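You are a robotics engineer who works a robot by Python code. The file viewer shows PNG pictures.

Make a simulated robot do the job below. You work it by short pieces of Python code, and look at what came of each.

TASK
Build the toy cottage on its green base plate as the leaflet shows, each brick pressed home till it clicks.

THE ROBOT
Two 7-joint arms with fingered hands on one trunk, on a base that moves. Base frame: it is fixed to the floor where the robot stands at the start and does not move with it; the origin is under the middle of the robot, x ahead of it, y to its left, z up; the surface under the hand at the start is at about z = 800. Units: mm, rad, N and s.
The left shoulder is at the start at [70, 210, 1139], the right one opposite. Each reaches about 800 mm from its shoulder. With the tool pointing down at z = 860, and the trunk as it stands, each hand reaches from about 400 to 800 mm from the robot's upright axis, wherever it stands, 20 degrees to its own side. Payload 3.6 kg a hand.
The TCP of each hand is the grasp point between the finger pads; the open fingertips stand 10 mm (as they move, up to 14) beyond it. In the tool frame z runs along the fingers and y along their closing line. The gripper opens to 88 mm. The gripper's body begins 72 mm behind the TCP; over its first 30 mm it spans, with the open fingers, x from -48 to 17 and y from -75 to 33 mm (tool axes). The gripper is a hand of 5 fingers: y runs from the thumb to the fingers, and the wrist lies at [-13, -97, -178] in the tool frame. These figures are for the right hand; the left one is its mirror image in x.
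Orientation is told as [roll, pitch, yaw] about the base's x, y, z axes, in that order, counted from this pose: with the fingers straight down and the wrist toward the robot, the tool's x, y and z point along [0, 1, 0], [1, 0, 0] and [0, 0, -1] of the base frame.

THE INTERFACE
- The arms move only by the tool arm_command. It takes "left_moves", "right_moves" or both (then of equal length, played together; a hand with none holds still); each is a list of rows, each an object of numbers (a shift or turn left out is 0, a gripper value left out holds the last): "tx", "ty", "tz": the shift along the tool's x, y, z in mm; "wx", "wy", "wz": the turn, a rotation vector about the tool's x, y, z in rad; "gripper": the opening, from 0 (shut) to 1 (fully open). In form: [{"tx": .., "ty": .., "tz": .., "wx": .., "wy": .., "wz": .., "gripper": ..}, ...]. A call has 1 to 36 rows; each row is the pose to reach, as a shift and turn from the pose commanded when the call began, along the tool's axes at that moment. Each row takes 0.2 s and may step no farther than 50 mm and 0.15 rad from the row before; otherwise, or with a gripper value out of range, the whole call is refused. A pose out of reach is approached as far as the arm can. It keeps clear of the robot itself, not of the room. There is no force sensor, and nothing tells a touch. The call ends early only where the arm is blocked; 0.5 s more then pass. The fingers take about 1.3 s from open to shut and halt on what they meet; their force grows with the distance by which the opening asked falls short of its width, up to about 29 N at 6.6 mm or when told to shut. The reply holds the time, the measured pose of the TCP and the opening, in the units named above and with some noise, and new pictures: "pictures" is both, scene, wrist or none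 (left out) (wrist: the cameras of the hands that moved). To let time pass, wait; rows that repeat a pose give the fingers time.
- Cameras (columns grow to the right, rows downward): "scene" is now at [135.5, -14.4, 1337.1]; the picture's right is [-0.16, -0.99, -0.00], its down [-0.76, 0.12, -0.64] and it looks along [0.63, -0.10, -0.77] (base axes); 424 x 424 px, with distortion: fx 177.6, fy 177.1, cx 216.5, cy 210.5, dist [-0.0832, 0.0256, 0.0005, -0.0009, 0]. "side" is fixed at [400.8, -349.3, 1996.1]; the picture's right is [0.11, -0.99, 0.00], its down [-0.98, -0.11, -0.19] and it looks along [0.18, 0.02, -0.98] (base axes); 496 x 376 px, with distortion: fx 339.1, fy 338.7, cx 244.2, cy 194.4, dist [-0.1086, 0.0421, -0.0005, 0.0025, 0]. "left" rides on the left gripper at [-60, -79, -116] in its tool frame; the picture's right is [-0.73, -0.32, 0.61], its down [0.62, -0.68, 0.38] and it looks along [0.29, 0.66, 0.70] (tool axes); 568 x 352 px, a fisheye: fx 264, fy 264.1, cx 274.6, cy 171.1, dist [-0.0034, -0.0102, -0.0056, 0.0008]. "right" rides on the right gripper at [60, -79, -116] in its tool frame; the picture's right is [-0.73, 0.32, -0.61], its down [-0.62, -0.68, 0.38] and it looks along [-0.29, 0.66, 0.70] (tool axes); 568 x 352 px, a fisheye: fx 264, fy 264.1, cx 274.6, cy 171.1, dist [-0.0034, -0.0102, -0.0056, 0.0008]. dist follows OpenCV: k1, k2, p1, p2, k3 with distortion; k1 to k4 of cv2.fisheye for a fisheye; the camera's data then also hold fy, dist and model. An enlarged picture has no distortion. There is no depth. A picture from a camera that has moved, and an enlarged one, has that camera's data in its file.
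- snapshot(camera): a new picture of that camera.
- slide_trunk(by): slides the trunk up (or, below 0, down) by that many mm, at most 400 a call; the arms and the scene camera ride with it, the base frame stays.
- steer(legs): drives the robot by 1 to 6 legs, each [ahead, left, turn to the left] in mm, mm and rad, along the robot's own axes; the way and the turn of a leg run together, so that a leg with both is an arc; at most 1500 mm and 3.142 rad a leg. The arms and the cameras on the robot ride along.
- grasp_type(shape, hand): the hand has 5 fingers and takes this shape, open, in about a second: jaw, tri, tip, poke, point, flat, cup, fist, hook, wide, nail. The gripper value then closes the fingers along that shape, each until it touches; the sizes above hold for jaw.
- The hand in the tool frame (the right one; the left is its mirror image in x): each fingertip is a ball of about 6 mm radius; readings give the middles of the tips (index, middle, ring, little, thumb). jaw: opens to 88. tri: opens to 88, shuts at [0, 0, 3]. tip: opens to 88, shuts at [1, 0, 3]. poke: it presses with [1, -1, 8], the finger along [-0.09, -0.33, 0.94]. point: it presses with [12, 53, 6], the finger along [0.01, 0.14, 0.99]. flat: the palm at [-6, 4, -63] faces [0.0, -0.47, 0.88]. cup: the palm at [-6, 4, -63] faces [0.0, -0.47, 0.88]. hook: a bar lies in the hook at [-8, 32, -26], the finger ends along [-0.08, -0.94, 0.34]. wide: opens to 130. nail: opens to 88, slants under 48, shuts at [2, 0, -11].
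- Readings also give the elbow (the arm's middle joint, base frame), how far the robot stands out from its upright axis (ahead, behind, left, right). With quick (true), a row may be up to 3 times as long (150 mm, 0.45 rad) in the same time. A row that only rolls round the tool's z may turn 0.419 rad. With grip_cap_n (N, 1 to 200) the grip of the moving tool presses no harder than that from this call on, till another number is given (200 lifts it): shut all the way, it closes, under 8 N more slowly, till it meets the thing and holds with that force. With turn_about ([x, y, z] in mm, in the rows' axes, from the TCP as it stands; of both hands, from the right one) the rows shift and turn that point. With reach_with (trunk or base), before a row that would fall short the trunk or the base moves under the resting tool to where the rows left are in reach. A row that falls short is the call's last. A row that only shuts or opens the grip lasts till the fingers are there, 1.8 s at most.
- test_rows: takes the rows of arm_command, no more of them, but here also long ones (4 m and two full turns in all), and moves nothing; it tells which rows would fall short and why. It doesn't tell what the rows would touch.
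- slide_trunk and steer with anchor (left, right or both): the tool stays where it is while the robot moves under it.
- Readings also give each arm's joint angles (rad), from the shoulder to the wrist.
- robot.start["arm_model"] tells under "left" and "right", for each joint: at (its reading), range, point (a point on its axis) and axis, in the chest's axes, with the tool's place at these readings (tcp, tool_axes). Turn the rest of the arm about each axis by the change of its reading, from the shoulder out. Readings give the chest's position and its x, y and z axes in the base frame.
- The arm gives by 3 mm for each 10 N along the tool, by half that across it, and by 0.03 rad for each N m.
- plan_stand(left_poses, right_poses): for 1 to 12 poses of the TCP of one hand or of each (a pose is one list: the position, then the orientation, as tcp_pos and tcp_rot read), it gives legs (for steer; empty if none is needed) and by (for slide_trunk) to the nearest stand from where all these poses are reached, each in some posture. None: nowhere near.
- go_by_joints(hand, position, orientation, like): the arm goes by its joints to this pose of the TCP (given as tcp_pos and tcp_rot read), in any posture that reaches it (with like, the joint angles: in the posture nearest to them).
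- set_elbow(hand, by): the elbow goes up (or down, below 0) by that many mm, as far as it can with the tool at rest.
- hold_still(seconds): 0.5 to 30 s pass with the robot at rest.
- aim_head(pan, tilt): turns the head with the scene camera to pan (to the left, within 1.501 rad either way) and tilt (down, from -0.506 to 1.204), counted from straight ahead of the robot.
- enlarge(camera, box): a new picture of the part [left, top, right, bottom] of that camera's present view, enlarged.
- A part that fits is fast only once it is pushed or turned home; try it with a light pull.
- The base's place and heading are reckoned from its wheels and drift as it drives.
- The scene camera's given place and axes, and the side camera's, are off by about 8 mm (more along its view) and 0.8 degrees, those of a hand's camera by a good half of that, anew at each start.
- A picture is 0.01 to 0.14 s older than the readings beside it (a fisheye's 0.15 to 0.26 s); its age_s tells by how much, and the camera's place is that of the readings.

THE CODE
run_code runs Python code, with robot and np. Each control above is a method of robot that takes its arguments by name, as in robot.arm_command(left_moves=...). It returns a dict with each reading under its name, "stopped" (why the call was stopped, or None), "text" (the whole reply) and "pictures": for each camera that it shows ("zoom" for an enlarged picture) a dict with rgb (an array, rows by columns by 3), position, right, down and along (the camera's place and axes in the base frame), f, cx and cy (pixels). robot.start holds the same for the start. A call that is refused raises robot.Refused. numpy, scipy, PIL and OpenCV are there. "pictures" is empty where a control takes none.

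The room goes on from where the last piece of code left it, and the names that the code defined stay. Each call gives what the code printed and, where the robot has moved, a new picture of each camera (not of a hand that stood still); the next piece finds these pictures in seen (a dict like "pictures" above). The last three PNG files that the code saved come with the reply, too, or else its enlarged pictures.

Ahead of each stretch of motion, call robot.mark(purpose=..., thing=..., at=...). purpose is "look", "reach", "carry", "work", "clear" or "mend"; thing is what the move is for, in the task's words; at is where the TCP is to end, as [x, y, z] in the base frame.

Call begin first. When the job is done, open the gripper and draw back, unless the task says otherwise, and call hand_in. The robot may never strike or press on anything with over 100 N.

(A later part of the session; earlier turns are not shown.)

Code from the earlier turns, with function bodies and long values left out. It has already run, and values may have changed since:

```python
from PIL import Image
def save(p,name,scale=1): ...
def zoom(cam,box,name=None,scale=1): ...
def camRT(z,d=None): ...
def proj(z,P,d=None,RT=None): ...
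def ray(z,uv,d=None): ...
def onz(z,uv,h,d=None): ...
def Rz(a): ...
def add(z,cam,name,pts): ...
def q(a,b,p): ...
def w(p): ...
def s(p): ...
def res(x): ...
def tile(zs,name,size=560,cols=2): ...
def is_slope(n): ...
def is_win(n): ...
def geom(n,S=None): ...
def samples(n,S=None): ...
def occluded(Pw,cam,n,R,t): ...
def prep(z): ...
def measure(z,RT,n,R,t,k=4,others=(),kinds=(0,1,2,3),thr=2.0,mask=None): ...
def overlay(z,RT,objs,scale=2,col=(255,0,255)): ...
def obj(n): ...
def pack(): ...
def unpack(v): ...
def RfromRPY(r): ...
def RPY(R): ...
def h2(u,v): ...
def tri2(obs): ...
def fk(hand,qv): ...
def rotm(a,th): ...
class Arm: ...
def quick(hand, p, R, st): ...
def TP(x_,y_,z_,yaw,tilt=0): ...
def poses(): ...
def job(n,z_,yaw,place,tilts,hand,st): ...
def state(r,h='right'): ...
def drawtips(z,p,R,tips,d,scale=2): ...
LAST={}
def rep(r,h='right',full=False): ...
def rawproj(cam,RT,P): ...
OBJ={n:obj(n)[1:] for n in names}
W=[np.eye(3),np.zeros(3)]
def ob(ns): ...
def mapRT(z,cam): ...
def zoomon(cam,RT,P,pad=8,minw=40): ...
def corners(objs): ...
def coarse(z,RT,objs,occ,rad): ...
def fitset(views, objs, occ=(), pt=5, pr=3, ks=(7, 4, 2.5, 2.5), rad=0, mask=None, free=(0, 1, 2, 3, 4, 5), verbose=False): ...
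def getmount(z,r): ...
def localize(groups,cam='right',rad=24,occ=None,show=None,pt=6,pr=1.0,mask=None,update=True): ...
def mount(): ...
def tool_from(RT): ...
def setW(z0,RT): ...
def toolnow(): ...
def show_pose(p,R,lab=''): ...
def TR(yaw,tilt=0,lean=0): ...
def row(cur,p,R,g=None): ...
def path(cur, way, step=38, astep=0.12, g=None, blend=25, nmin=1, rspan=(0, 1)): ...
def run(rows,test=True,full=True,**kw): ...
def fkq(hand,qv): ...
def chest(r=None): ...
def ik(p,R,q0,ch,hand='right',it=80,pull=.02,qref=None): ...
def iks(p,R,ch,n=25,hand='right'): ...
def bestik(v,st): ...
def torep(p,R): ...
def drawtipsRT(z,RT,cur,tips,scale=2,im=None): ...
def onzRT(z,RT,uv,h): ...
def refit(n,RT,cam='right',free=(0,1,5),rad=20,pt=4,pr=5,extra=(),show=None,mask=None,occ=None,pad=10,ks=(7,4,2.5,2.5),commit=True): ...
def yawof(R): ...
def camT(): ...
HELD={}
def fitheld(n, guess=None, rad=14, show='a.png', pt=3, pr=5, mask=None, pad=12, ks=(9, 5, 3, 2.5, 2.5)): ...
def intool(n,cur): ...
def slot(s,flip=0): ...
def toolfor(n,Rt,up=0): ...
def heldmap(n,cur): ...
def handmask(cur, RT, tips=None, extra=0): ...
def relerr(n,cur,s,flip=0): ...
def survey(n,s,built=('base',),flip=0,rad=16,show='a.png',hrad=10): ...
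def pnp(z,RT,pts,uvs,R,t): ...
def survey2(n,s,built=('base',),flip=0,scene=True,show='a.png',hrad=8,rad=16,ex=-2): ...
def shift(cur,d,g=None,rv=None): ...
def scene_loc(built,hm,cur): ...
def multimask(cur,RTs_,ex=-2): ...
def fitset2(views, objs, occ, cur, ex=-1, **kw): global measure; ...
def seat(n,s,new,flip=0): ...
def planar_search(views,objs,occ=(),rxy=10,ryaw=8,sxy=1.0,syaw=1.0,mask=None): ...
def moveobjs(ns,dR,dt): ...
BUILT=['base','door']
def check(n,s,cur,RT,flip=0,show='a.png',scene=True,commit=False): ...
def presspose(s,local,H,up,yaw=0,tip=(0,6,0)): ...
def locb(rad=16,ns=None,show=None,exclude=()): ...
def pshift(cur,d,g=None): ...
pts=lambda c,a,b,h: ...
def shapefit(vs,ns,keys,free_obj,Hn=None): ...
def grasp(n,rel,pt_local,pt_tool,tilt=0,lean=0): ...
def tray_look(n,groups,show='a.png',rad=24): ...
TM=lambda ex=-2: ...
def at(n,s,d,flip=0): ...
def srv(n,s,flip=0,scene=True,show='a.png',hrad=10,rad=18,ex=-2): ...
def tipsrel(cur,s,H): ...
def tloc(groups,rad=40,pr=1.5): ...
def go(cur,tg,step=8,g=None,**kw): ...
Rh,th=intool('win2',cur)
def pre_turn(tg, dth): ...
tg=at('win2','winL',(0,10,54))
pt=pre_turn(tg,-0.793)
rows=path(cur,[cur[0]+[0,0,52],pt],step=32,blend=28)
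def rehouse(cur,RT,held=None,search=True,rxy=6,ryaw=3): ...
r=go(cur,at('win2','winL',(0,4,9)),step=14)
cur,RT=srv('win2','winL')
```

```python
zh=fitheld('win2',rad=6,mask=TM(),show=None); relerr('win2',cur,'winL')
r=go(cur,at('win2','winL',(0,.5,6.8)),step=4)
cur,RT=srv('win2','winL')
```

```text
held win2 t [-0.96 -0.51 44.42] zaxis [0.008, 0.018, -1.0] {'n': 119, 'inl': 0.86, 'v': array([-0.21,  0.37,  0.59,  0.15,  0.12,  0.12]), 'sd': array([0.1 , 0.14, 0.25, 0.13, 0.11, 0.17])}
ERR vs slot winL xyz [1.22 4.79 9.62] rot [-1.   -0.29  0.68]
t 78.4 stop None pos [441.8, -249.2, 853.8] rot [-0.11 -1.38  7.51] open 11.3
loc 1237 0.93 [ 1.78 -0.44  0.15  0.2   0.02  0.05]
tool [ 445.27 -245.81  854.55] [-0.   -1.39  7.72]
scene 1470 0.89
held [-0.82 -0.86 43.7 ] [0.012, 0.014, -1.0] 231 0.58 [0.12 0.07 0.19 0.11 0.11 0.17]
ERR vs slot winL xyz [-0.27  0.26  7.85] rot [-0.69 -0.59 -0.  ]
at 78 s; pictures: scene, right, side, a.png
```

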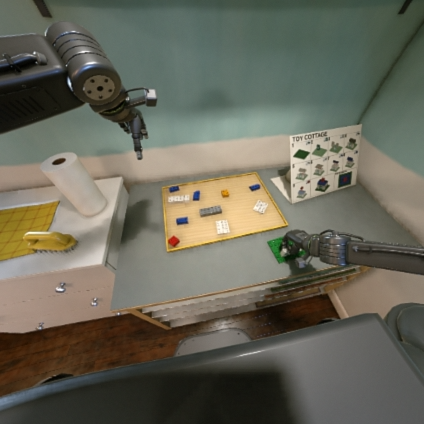

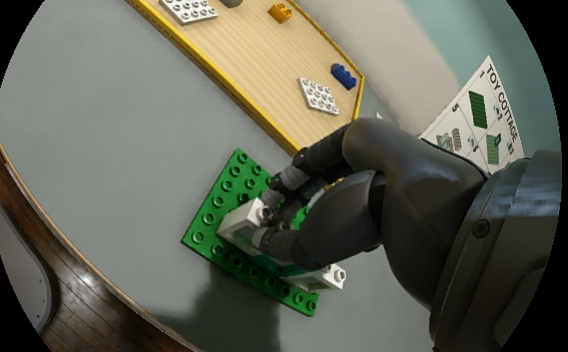

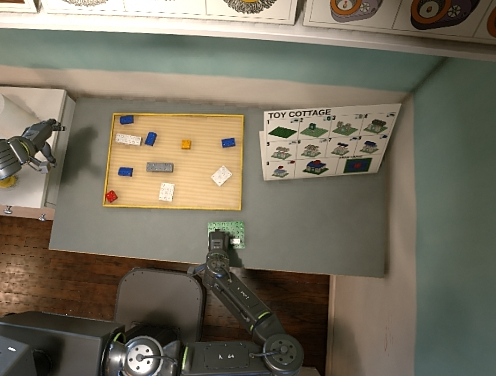

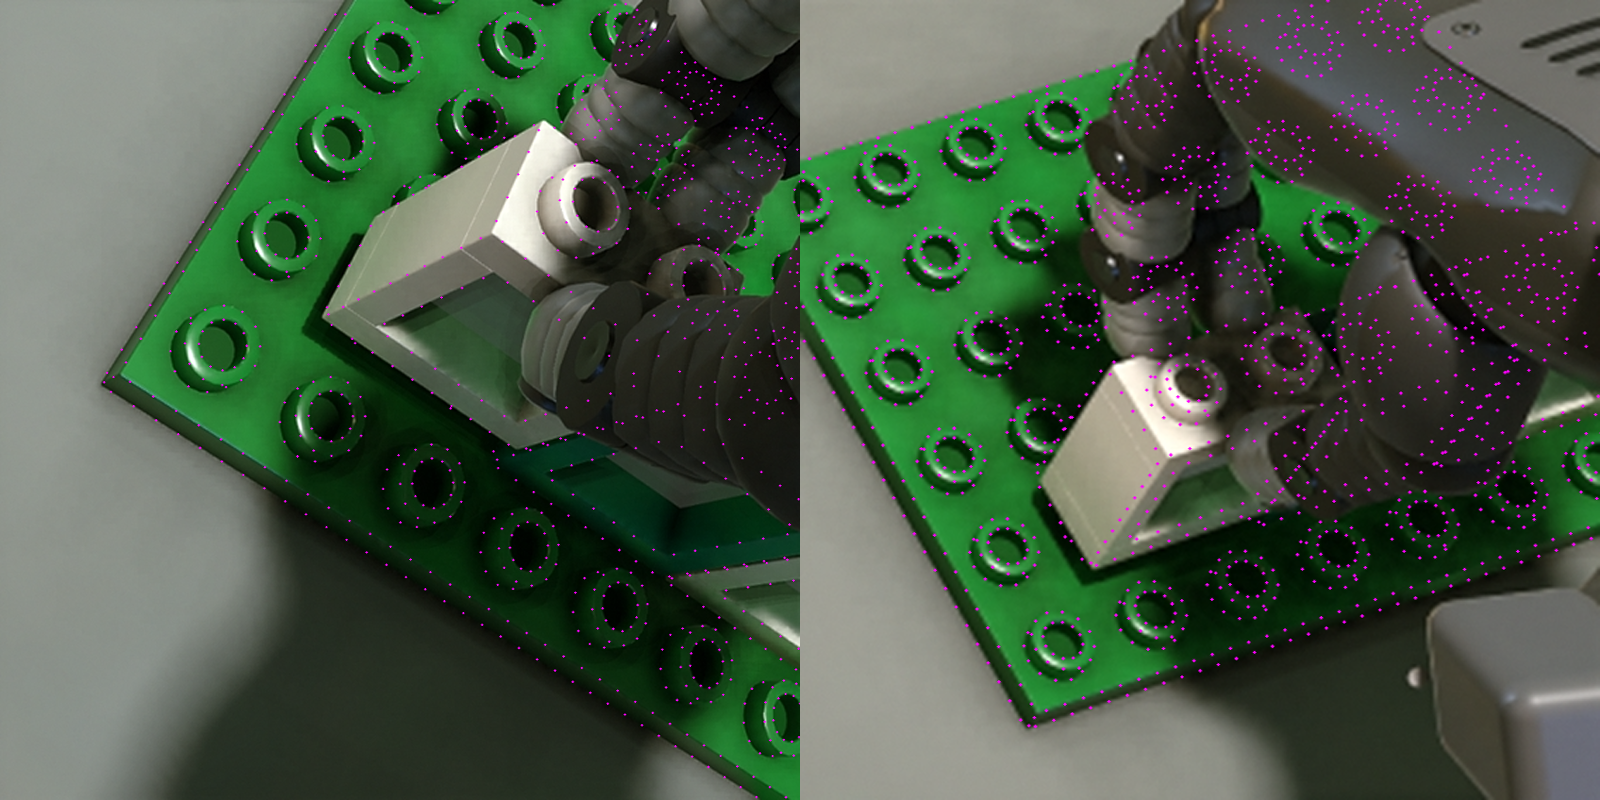

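```python
robot.mark(purpose='work',thing='white window brick',at=at('win2','winL',(0,0,0))[0].tolist())
r=run([pshift(cur,[.1,-.1,-d]) for d in(2.5,5,7.5,10,10)],test=False,full=False)
cur,RT=srv('win2','winL',hrad=20)
```

```text
t 79.5 stop None pos [442.4, -248.8, 848.4] rot [ 0.06 -1.26  7.28] open 11.9
loc 1169 0.94 [-0.8   1.3  -0.32 -0.05  0.24  0.11]
tool [ 445.25 -246.64  849.49] [-0.04 -1.48  7.5 ]
scene 1369 0.88
held [-0.52 -1.4  41.65] [0.005, 0.022, -1.0] 255 0.83 [0.09 0.06 0.14 0.1  0.1  0.15]
ERR vs slot winL xyz [-0.92 -0.27  4.82] rot [-0.3  -0.2   0.04]
at 79 s; pictures: scene, right, side, a.png
```

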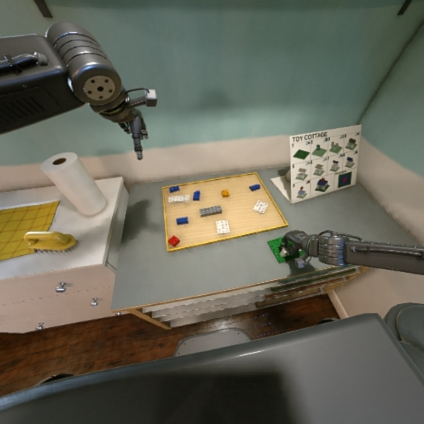

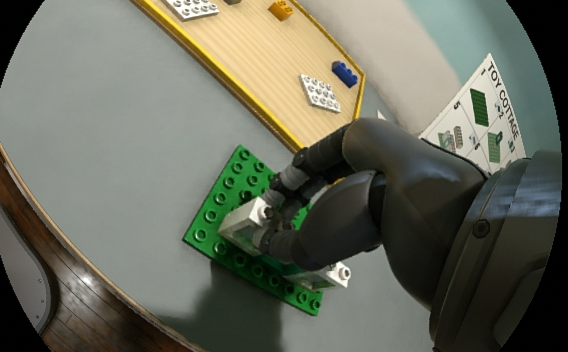

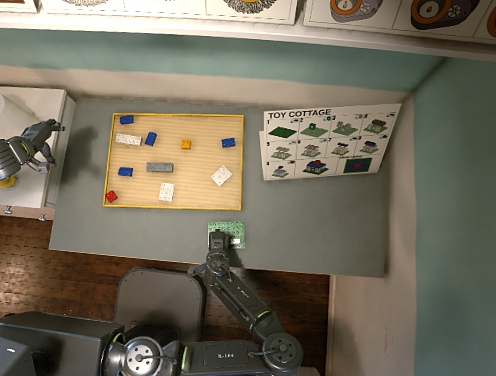

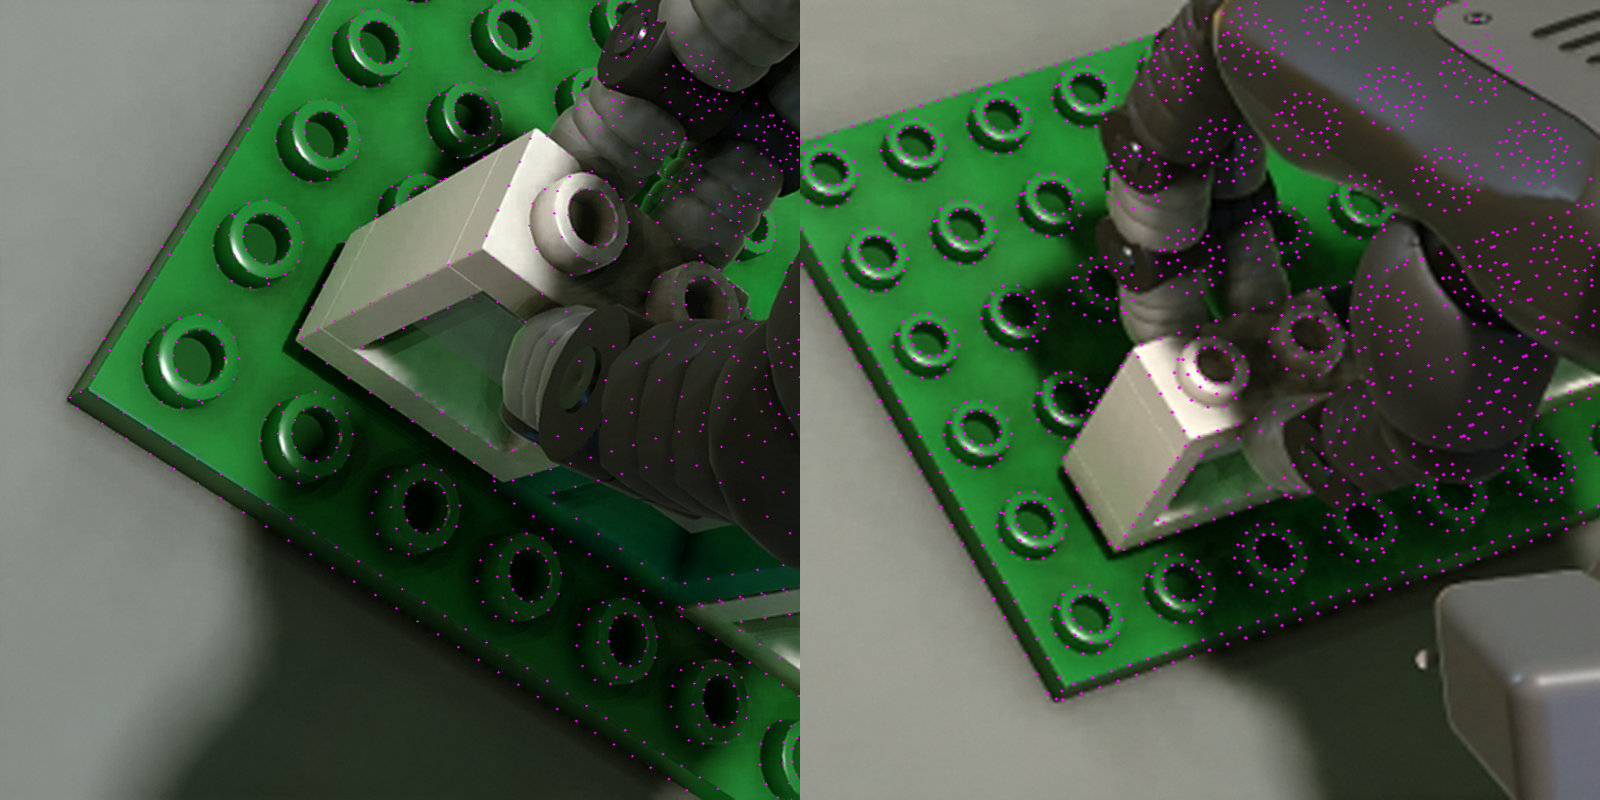

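```python
r=run([pshift(cur,[0,0,3]),pshift(cur,[.5,.1,4.2]),pshift(cur,[1.1,.2,4.2]),pshift(cur,[1.1,.2,4.2])],test=False,full=False)
cur,RT=srv('win2','winL',hrad=12)
```

```text
t 80.6 stop None pos [443.2, -248.2, 848.4] rot [ 0.06 -0.97  7.45] open 11.8
loc 1209 0.93 [-0.3  -1.45  0.63 -0.16 -0.2   0.06]
tool [ 445.81 -246.57  849.56] [ 0.06 -0.98  7.48]
scene 1392 0.88
held [-0.95 -1.05 42.93] [0.003, 0.04, -0.999] 251 0.78 [0.09 0.06 0.15 0.11 0.11 0.16]
ERR vs slot winL xyz [-0.36 -0.65  3.62] rot [-0.06  1.3   0.16]
at 81 s; pictures: scene, side, a.png
```

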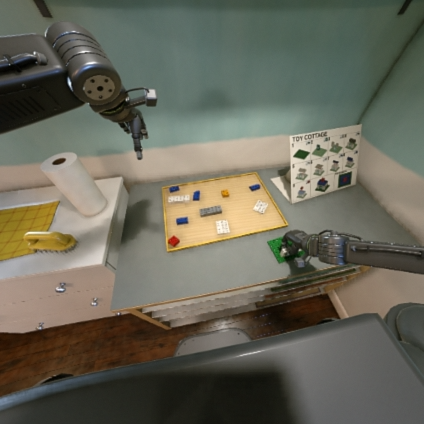

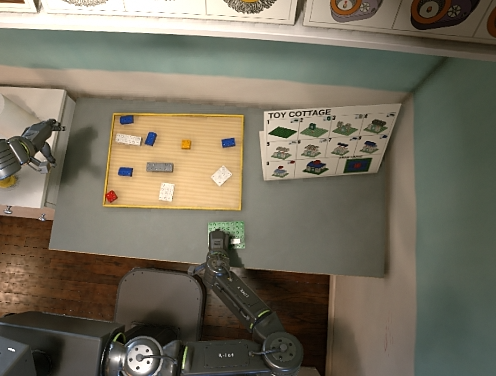

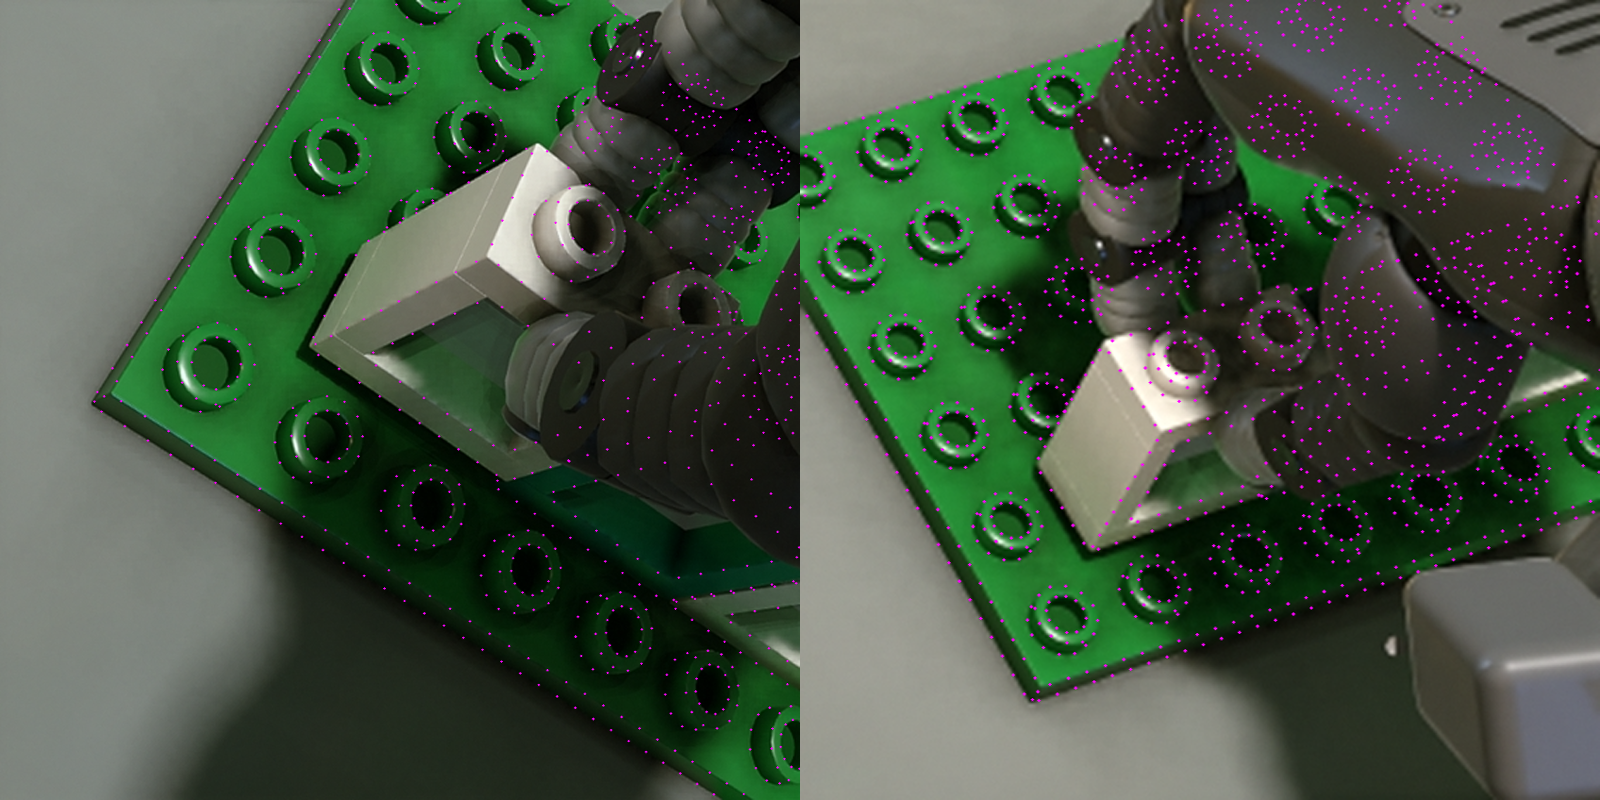

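```python
r=run([pshift(cur,[0,.3,1.5]),pshift(cur,[0,.4,3]),pshift(cur,[0,.4,3])],test=False,full=False)
cur,RT=srv('win2','winL',hrad=12,scene=False)
```

```text
t 81.5 stop None pos [443.8, -249.6, 850.4] rot [ 0.06 -0.86  7.45] open 11.6
loc 1191 0.94 [ 0.92  1.93  1.74  0.06 -0.02 -0.27]
tool [ 446.23 -246.68  850.3 ] [ 0.13 -0.91  7.69]
held [-0.02 -0.79 43.17] [-0.015, 0.027, -1.0] 122 0.87 [0.16 0.08 0.25 0.11 0.13 0.17]
ERR vs slot winL xyz [0.27 0.16 4.12] rot [1.01 0.61 0.01]
at 81 s; pictures: scene, side, a.png
```

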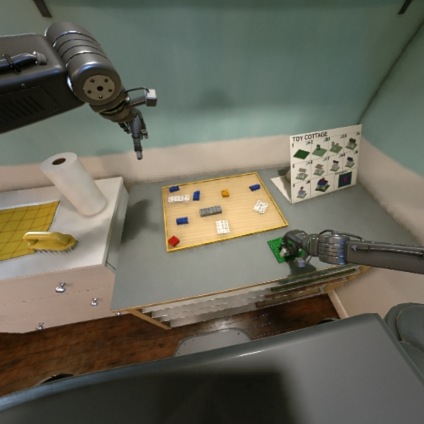

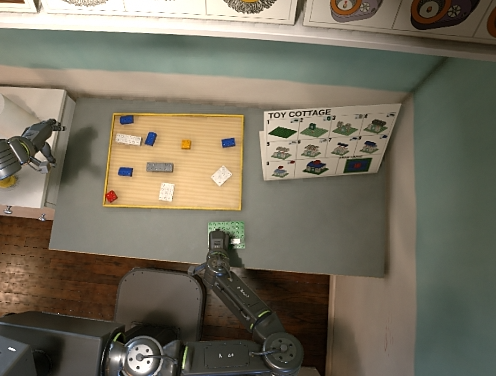

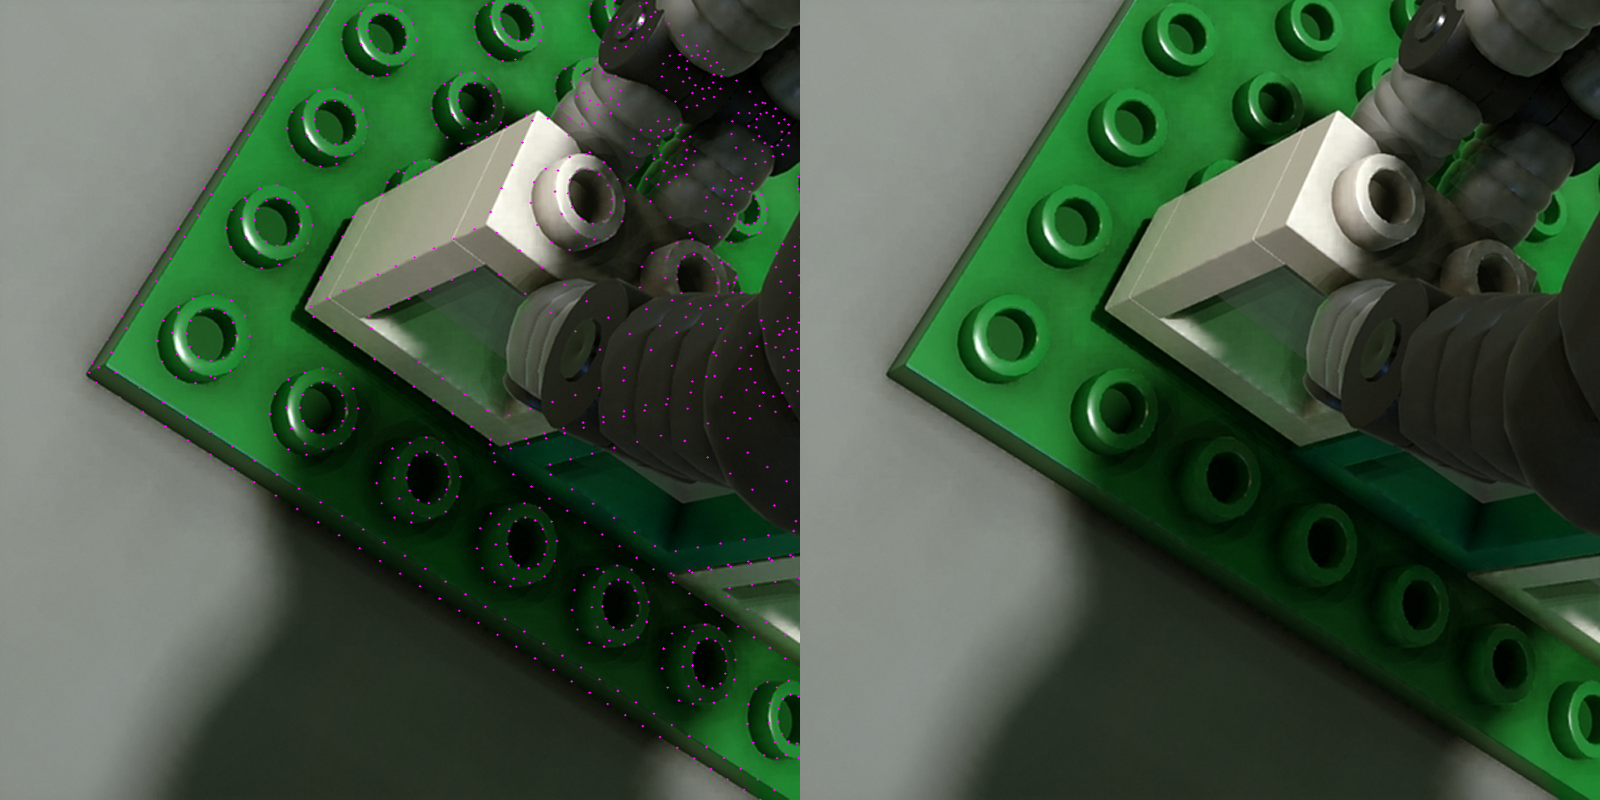

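```python
r=run([pshift(cur,[0,0,-d]) for d in(2,4,6,7.5,7.5)],test=False,full=False)
cur,RT=srv('win2','winL',hrad=20,scene=False)
```

```text
t 82.6 stop None pos [444.3, -248.2, 845.3] rot [ 0.17 -0.97  7.45] open 11.7
loc 1142 0.94 [-0.58 -1.76 -2.65  0.11 -0.02 -0.02]
tool [ 445.82 -245.85  846.49] [ 0.14 -1.05  7.66]
held [-1.3  -0.62 42.26] [0.019, 0.02, -1.0] 126 0.8 [0.15 0.08 0.24 0.1  0.13 0.17]
ERR vs slot winL xyz [ 0.22 -0.24  1.22] rot [-0.95  0.1  -0.11]
at 83 s; pictures: scene, right, side, a.png
```

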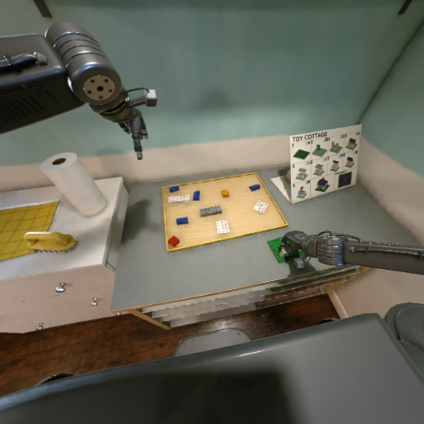

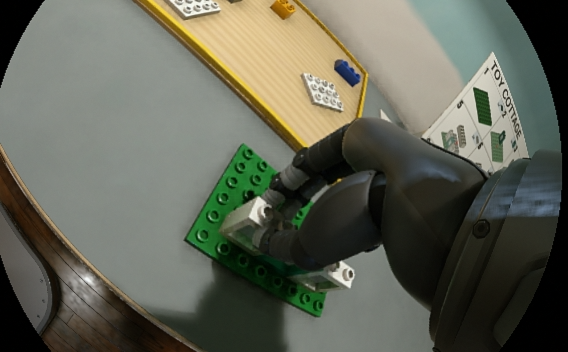

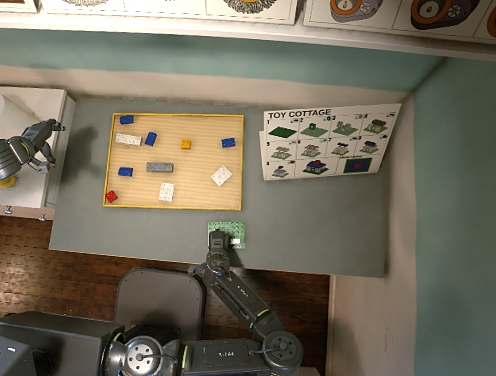

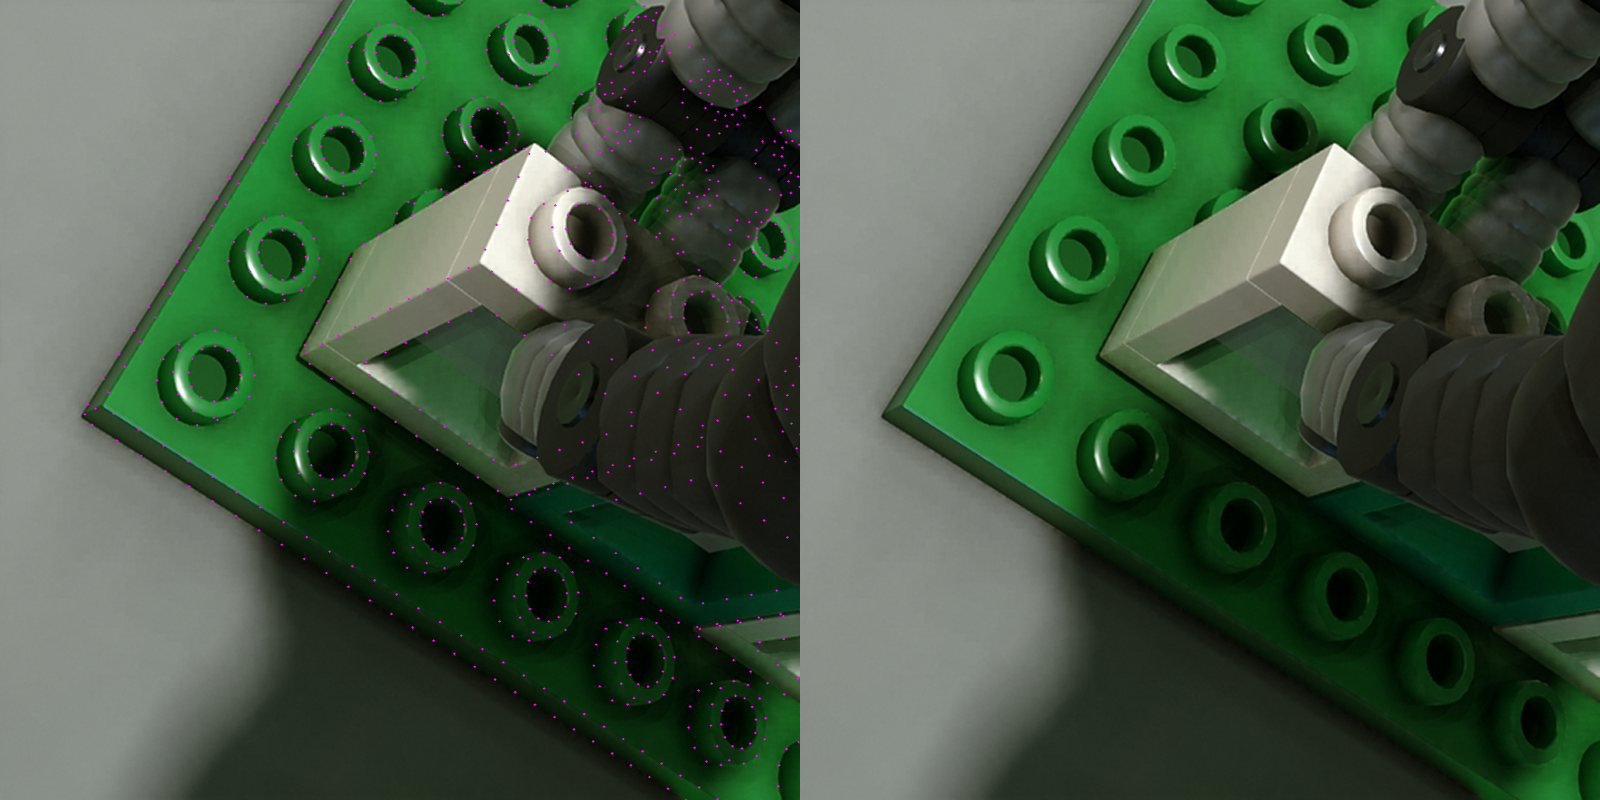

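```python
r=run([pshift(cur,[0,0,-d],g=0) for d in(1.5,3,4,4)],test=False,full=False,grip_cap_n=14)
cur,RT=srv('win2','winL',hrad=16,scene=False)
```

```text
t 83.5 stop None pos [444.1, -248.6, 843.2] rot [ 0.17 -1.15  7.33] open 12.1
loc 1081 0.94 [-0.57 -0.04  0.37  0.    0.05  0.06]
tool [ 446.08 -246.12  844.04] [ 0.06 -1.14  7.68]
held [-0.96 -0.88 41.12] [0.009, 0.019, -1.0] 112 0.86 [0.16 0.09 0.23 0.13 0.15 0.19]
ERR vs slot winL xyz [ 0.23 -0.27 -0.09] rot [-0.46 -0.05  0.24]
at 84 s; pictures: scene, side, a.png
```

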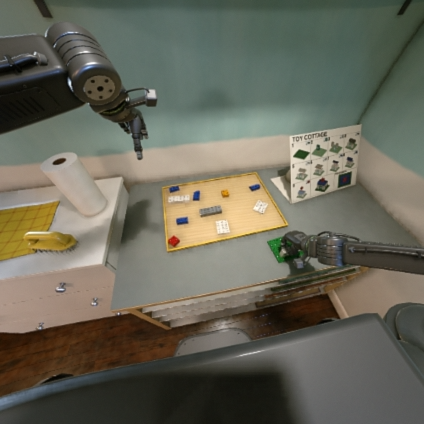

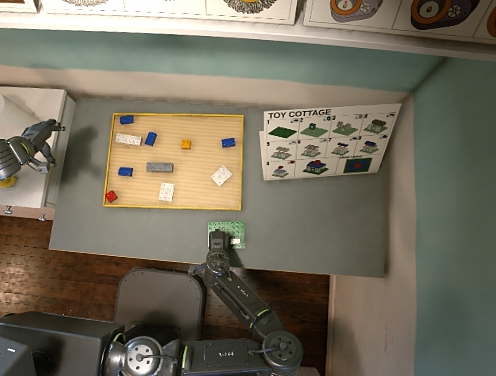

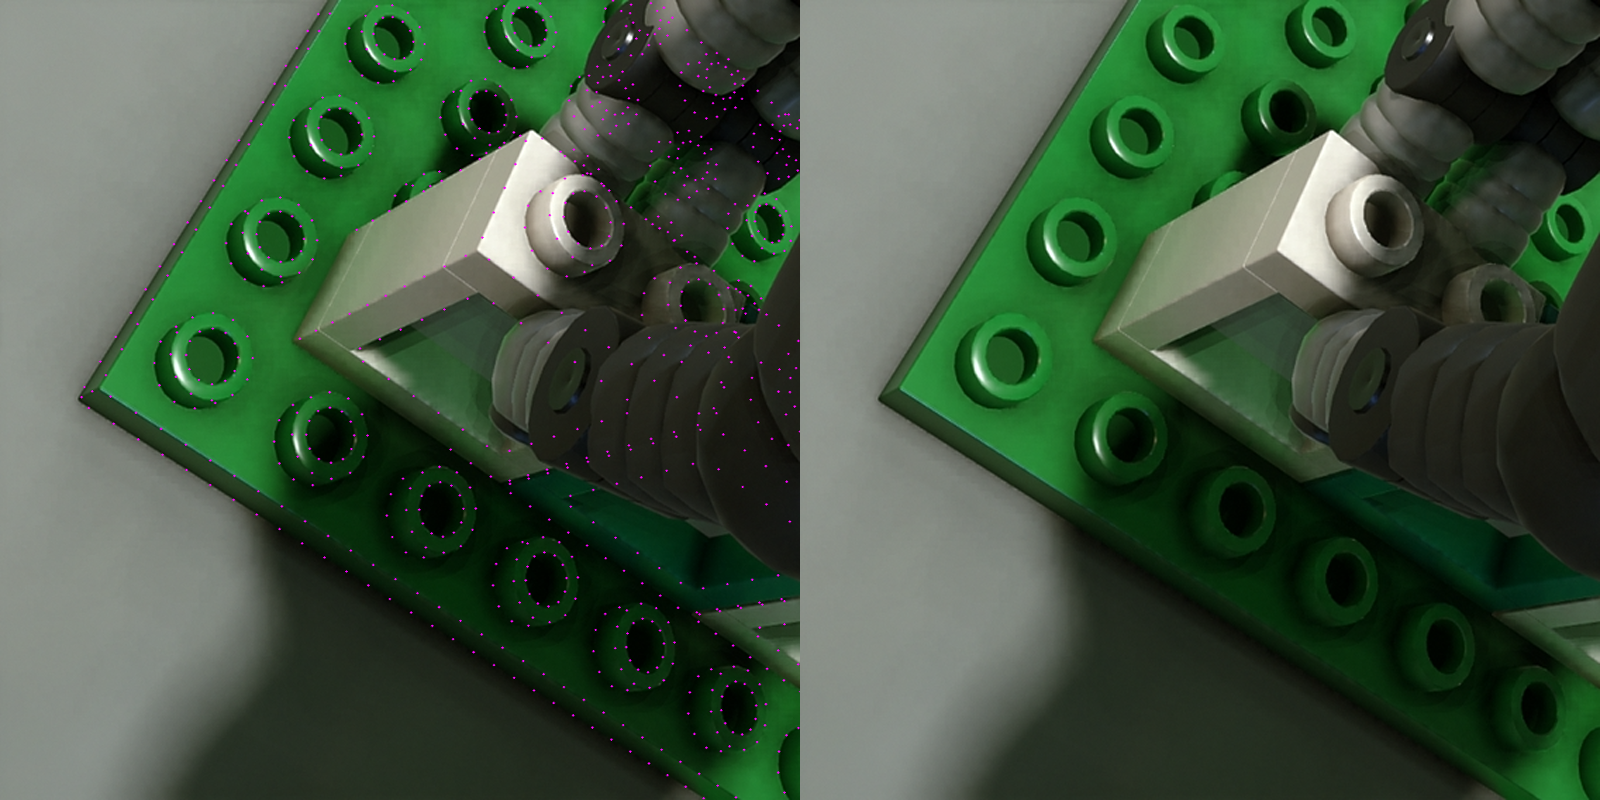

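```python
robot.mark(purpose='clear',thing='white window brick',at=[446,-246,900])
rows=[pshift(cur,[0,0,3.5]),pshift(cur,[0,0,3.5],g=30/88),pshift(cur,[0,0,3.5],g=30/88),pshift(cur,[0,0,12]),pshift(cur,[2,0,32]),pshift(cur,[8,0,55]),pshift(cur,[8,0,55])]
r=run(rows,test=False,full=False,grip_cap_n=200)
OBJ['win2']=slot('winL'); BUILT.append('win2')
cur,RT=tloc([['plA','grey'],['plB','s4'],['orange']],rad=16); rehouse(cur,RT)
cur,RT=locb(rad=0)
for n,s in(('door','door'),('win1','winR'),('win2','winL')): check(n,s,cur,RT,scene=False,show=None)
Image.fromarray(zoomon('right',RT,corners(ob(BUILT[1:])),pad=8)['rgb']).resize((900,900),Image.LANCZOS).save('a.png')
seeds=[[1.9,.2,-2.2,1.7,1.2,-1.1,2.0],[1.4,.45,-1.7,.9,2.2,-1.2,-1.5],[1.3,1.2,-1.9,2.3,.5,-.8,1.3],[1.2,1.9,-1.7,1.7,2.4,-1.1,-1.9]]
Q=dict(grey=(691,-6,820,94.4,0),white=(783,127,820,86.8,0),whiteh=(783,127,880,86.8,0),Pg=(490,-272,820,98.8,0),Ph=(490,-272,900,98.8,0))
for st in [(67,58,25,1120),(67,58,35,1130),(67,58,35,1170),(67,58,40,1204),(67,58,45,1204),(67,58,20,1204)]:
    B={k:bestik(v,st) for k,v in Q.items()}; print(st,{k:round(float(b[0]),2) for k,b in B.items()},B['white'][1],B['Pg'][1])
```

```text
t 86.1 stop None pos [452.3, -249.7, 893.3] rot [ 0.11 -0.97  7.28] open 30.9
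loc {'n': 1626, 'inl': 0.95, 'v': array([ 0.56,  1.07,  1.4 , -0.14,  0.03,  0.14]), 'sd': array([0.05, 0.02, 0.03, 0.01, 0.01, 0.01])}
tool [ 453.56 -247.63  893.76] [ 0.16 -0.92  7.53]
house [ 474.69 -275.38  796.99] 8.65 1284 0.92
loc {'n': 1282, 'inl': 0.93, 'v': array([-0.02,  0.01,  0.06,  0.  ,  0.1 , -0.01]), 'sd': array([0.04, 0.03, 0.08, 0.05, 0.04, 0.02])}
tool [ 453.45 -247.64  893.7 ] [ 0.15 -1.02  7.54]
  {'n': 72, 'inl': 0.81, 'v': array([-1.08,  1.21,  2.56, -0.32, -0.76, -0.2 ]), 'sd': array([0.45, 0.49, 1.06, 0.26, 0.16, 0.26])}
SEAT door xyz [-0.65  1.21  2.56] rot [-0.43 -0.7  -0.2 ]
  {'n': 85, 'inl': 0.86, 'v': array([-0.09,  0.04,  0.28, -0.37, -0.33, -0.13]), 'sd': array([0.35, 0.51, 0.71, 0.36, 0.2 , 0.18])}
SEAT win1 xyz [ 0.01 -0.08  0.28] rot [-0.41 -0.27 -0.13]
  {'n': 149, 'inl': 0.9, 'v': array([ 0.09, -0.16,  0.01, -0.22, -0.07,  0.28]), 'sd': array([0.12, 0.08, 0.28, 0.12, 0.11, 0.14])}
SEAT win2 xyz [ 0.07 -0.25  0.02] rot [-0.23 -0.04  0.28]
(67, 58, 25, 1120) {'grey': 0.41, 'white': 0.16, 'whiteh': 0.24, 'Pg': 0.36, 'Ph': 0.23} [ 1.33  0.29 -1.25  0.19  1.93 -1.2  -1.37] [ 1.1   1.94 -1.68  1.8   2.38 -1.05 -1.86]
(67, 58, 35, 1130) {'grey': 0.5, 'white': 0.39, 'whiteh': 0.36, 'Pg': 0.35, 'Ph': 0.23} [ 1.24  0.8  -1.4   0.8   2.04 -1.02 -1.13] [ 1.23  2.16 -1.91  1.78  2.41 -1.06 -1.98]
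(67, 58, 35, 1170) {'grey': 0.55, 'white': 0.41, 'whiteh': 0.38, 'Pg': 0.41, 'Ph': 0.29} [ 1.16  0.72 -1.33  0.67  2.04 -1.01 -1.23] [ 1.34  2.1  -2.07  1.71  2.39 -1.01 -2.03]
(67, 58, 40, 1204) {'grey': 0.58, 'white': 0.46, 'whiteh': 0.45, 'Pg': 0.3, 'Ph': 0.29} [ 1.04  0.82 -1.27  0.69  2.07 -0.95 -1.29] [ 1.51  2.18 -2.27  1.62  2.35 -1.02 -2.09]
(67, 58, 45, 1204) {'grey': 0.4, 'white': 0.51, 'whiteh': 0.5, 'Pg': 0.27, 'Ph': 0.19} [ 0.97  0.99 -1.26  0.83  2.13 -0.9  -1.27] [ 1.51  2.3  -2.28  1.59  2.37 -1.05 -2.14]
(67, 58, 20, 1204) {'grey': 0.42, 'white': -1.0, 'whiteh': -1.0, 'Pg': 0.44, 'Ph': 0.36} None [ 1.12  1.65 -1.87  1.63  2.42 -0.91 -1.98]
at 86 s; pictures: scene, right, side, a.png
```

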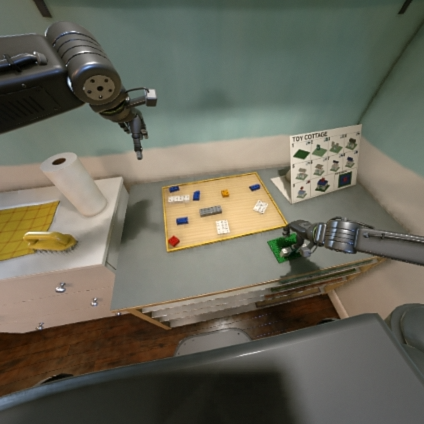

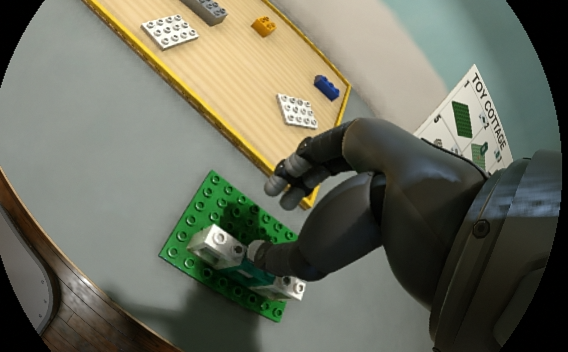

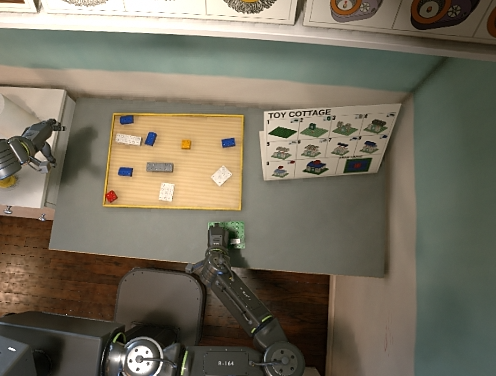

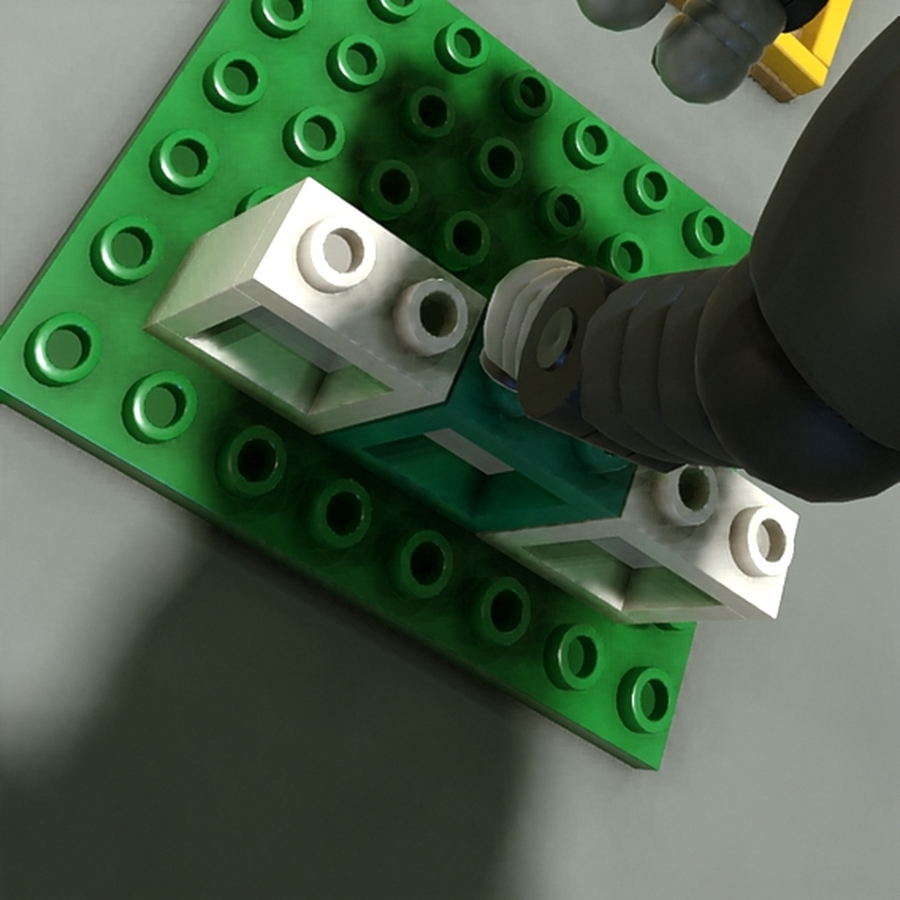

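```python
robot.mark(purpose='reach',thing='grey 2x6 brick',at=[691,-6,816])
r=rep(robot.steer(legs=[[-4,0,0.69]]))
r=rep(robot.grasp_type(shape='wide',hand='right'),full=True)
cur,RT=tloc([['s1','red'],['plA','grey'],['orange']],rad=44)
tg=grasp('grey',90,(0,0,19.2),(-1.5,0,-5)); hov=tg[0]+[0,0,32]
rows=path(cur,[hov+[-12,2,18],(hov,tg[1])],step=30,blend=30,g=(1,112/130,.2,.8)); rows+=rows[-1:]
print(len(rows),robot.test_rows(right_moves=rows+[row(cur,*tg)])['text'][:330])
```

```text
t 88.5 stop None pos [558.3, 65.6, 894.3] rot [ 0.17 -0.92 47.27] open 30.9
t 89.5 stop None pos [557.9, 65.4, 894.5] rot [ 0.17 -0.92 47.27] open 126.8
 tips [[5.3, 69.1, -11.1], [-9.0, 68.2, -8.5], [-23.8, 65.0, -10.4], [-38.1, 56.2, -22.8], [-0.6, -69.2, -11.2]] 
 q [1.243, 1.6, -1.799, 2.374, 0.525, -0.763, 1.098] elbow [464.9, -282.7, 1191.6] base [67.7, 58.5, 0.701] chest [68.6, 59.1, 1203.5]
loc {'n': 746, 'inl': 0.93, 'v': array([-1.11,  8.03, -0.99, -0.01, -0.18,  0.68]), 'sd': array([0.04, 0.02, 0.04, 0.03, 0.02, 0.01])}
tool [558.83  61.53 895.53] [ 0.24 -0.88 46.72]
10 every row is in reach
right fingertips at the last pose, as now bent (base frame): [[678.0, 68.0, 827.0], [692.0, 68.0, 825.0], [707.0, 66.0, 828.0], [722.0, 59.0, 840.0], [695.0, -70.0, 828.0]]
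at 89 s; pictures: scene, right, left, side, 445_zoom.png, 446_zoom.png, 447_zoom.png
```

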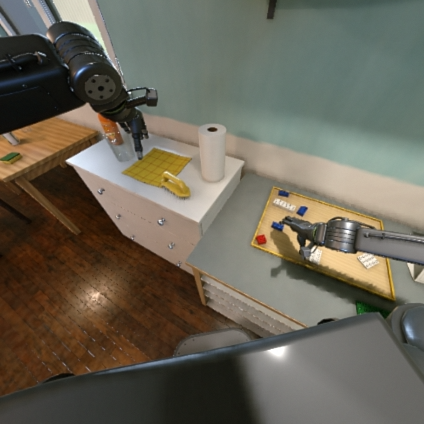

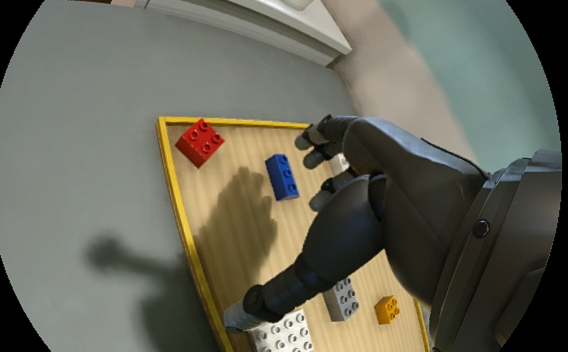

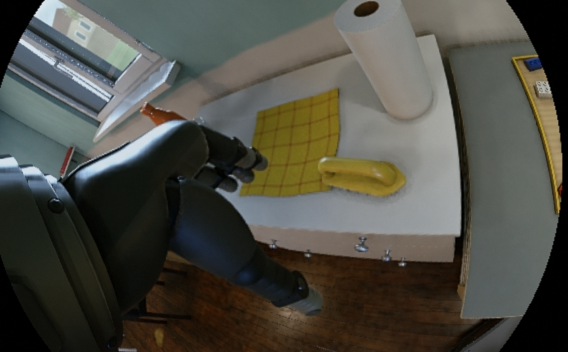

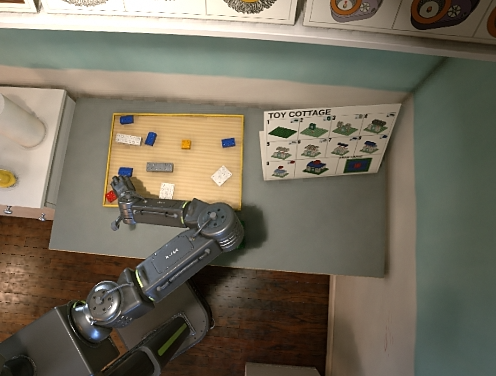

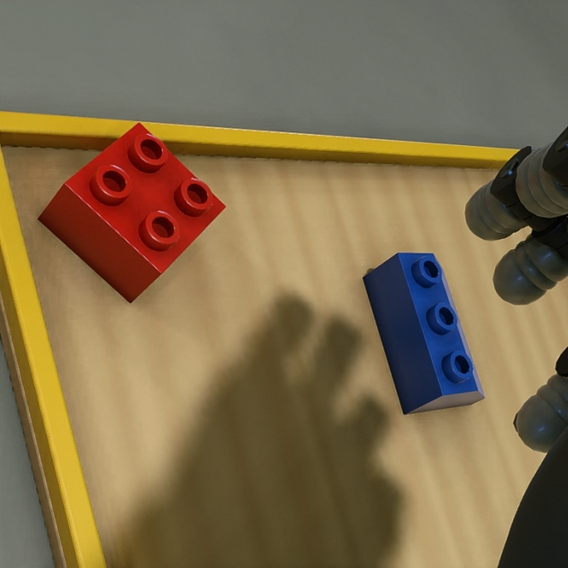

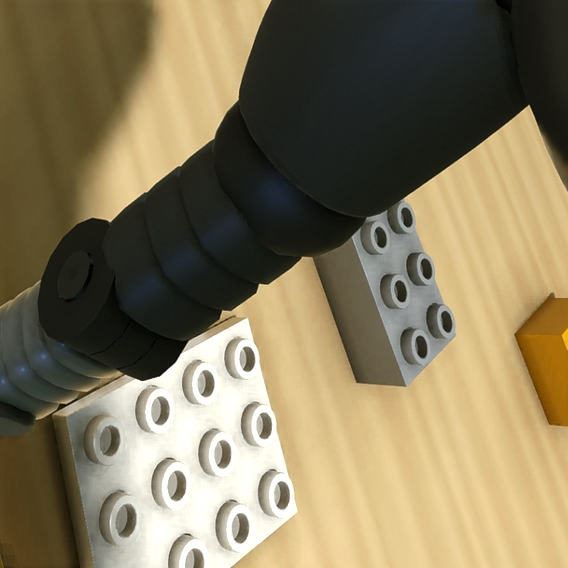

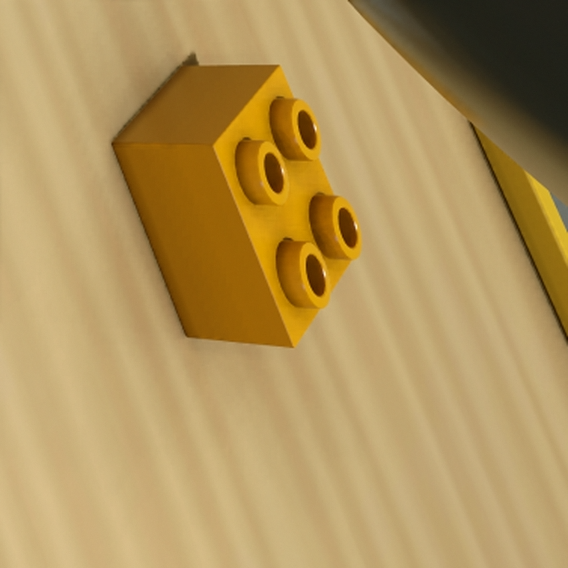

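```python
tg=grasp('grey',90,(0,0,19.2),(0.5,0,-5)); hov=tg[0]+[0,0,26]
rows=path(cur,[hov+[-12,2,18],(hov,tg[1])],step=30,blend=30,g=(1,110/130,.2,.8)); rows+=rows[-1:]
r=run(rows,test=False)
cur,RT=tray_look('grey',[['s1','red'],['plA'],['white','s3']])
```

```text
t 92.1 stop None pos [691.0, -1.8, 843.2] rot [ 0.    0.11 94.65] open 109.8
 tips [[4.8, 59.7, -4.2], [-8.3, 61.5, -3.1], [-23.0, 62.0, -6.3], [-35.3, 58.2, -23.8], [-0.2, -60.2, -4.9]] 
 q [1.138, 1.412, -1.665, 1.429, 2.332, -0.778, -1.417] elbow [499.7, -242.2, 1168.2] base [67.7, 58.5, 0.701] chest [69.0, 59.0, 1203.5]
loc {'n': 878, 'inl': 0.93, 'v': array([ 1.24, -0.28,  0.07, -0.16,  0.  , -0.06]), 'sd': array([0.02, 0.03, 0.06, 0.03, 0.04, 0.01])}
tool [692.38  -7.61 844.35] [-0.06  0.12 94.15]
grey [691.22  -5.96 802.68] [0.   0.   4.35] {'n': 478, 'inl': 0.96, 'v': array([ 0.15,  0.06,  0.  ,  0.  ,  0.  , -0.06]), 'sd': array([0.02, 0.02, 0.  , 0.  , 0.  , 0.04])}
at 92 s; pictures: scene, right, side, a.png
```

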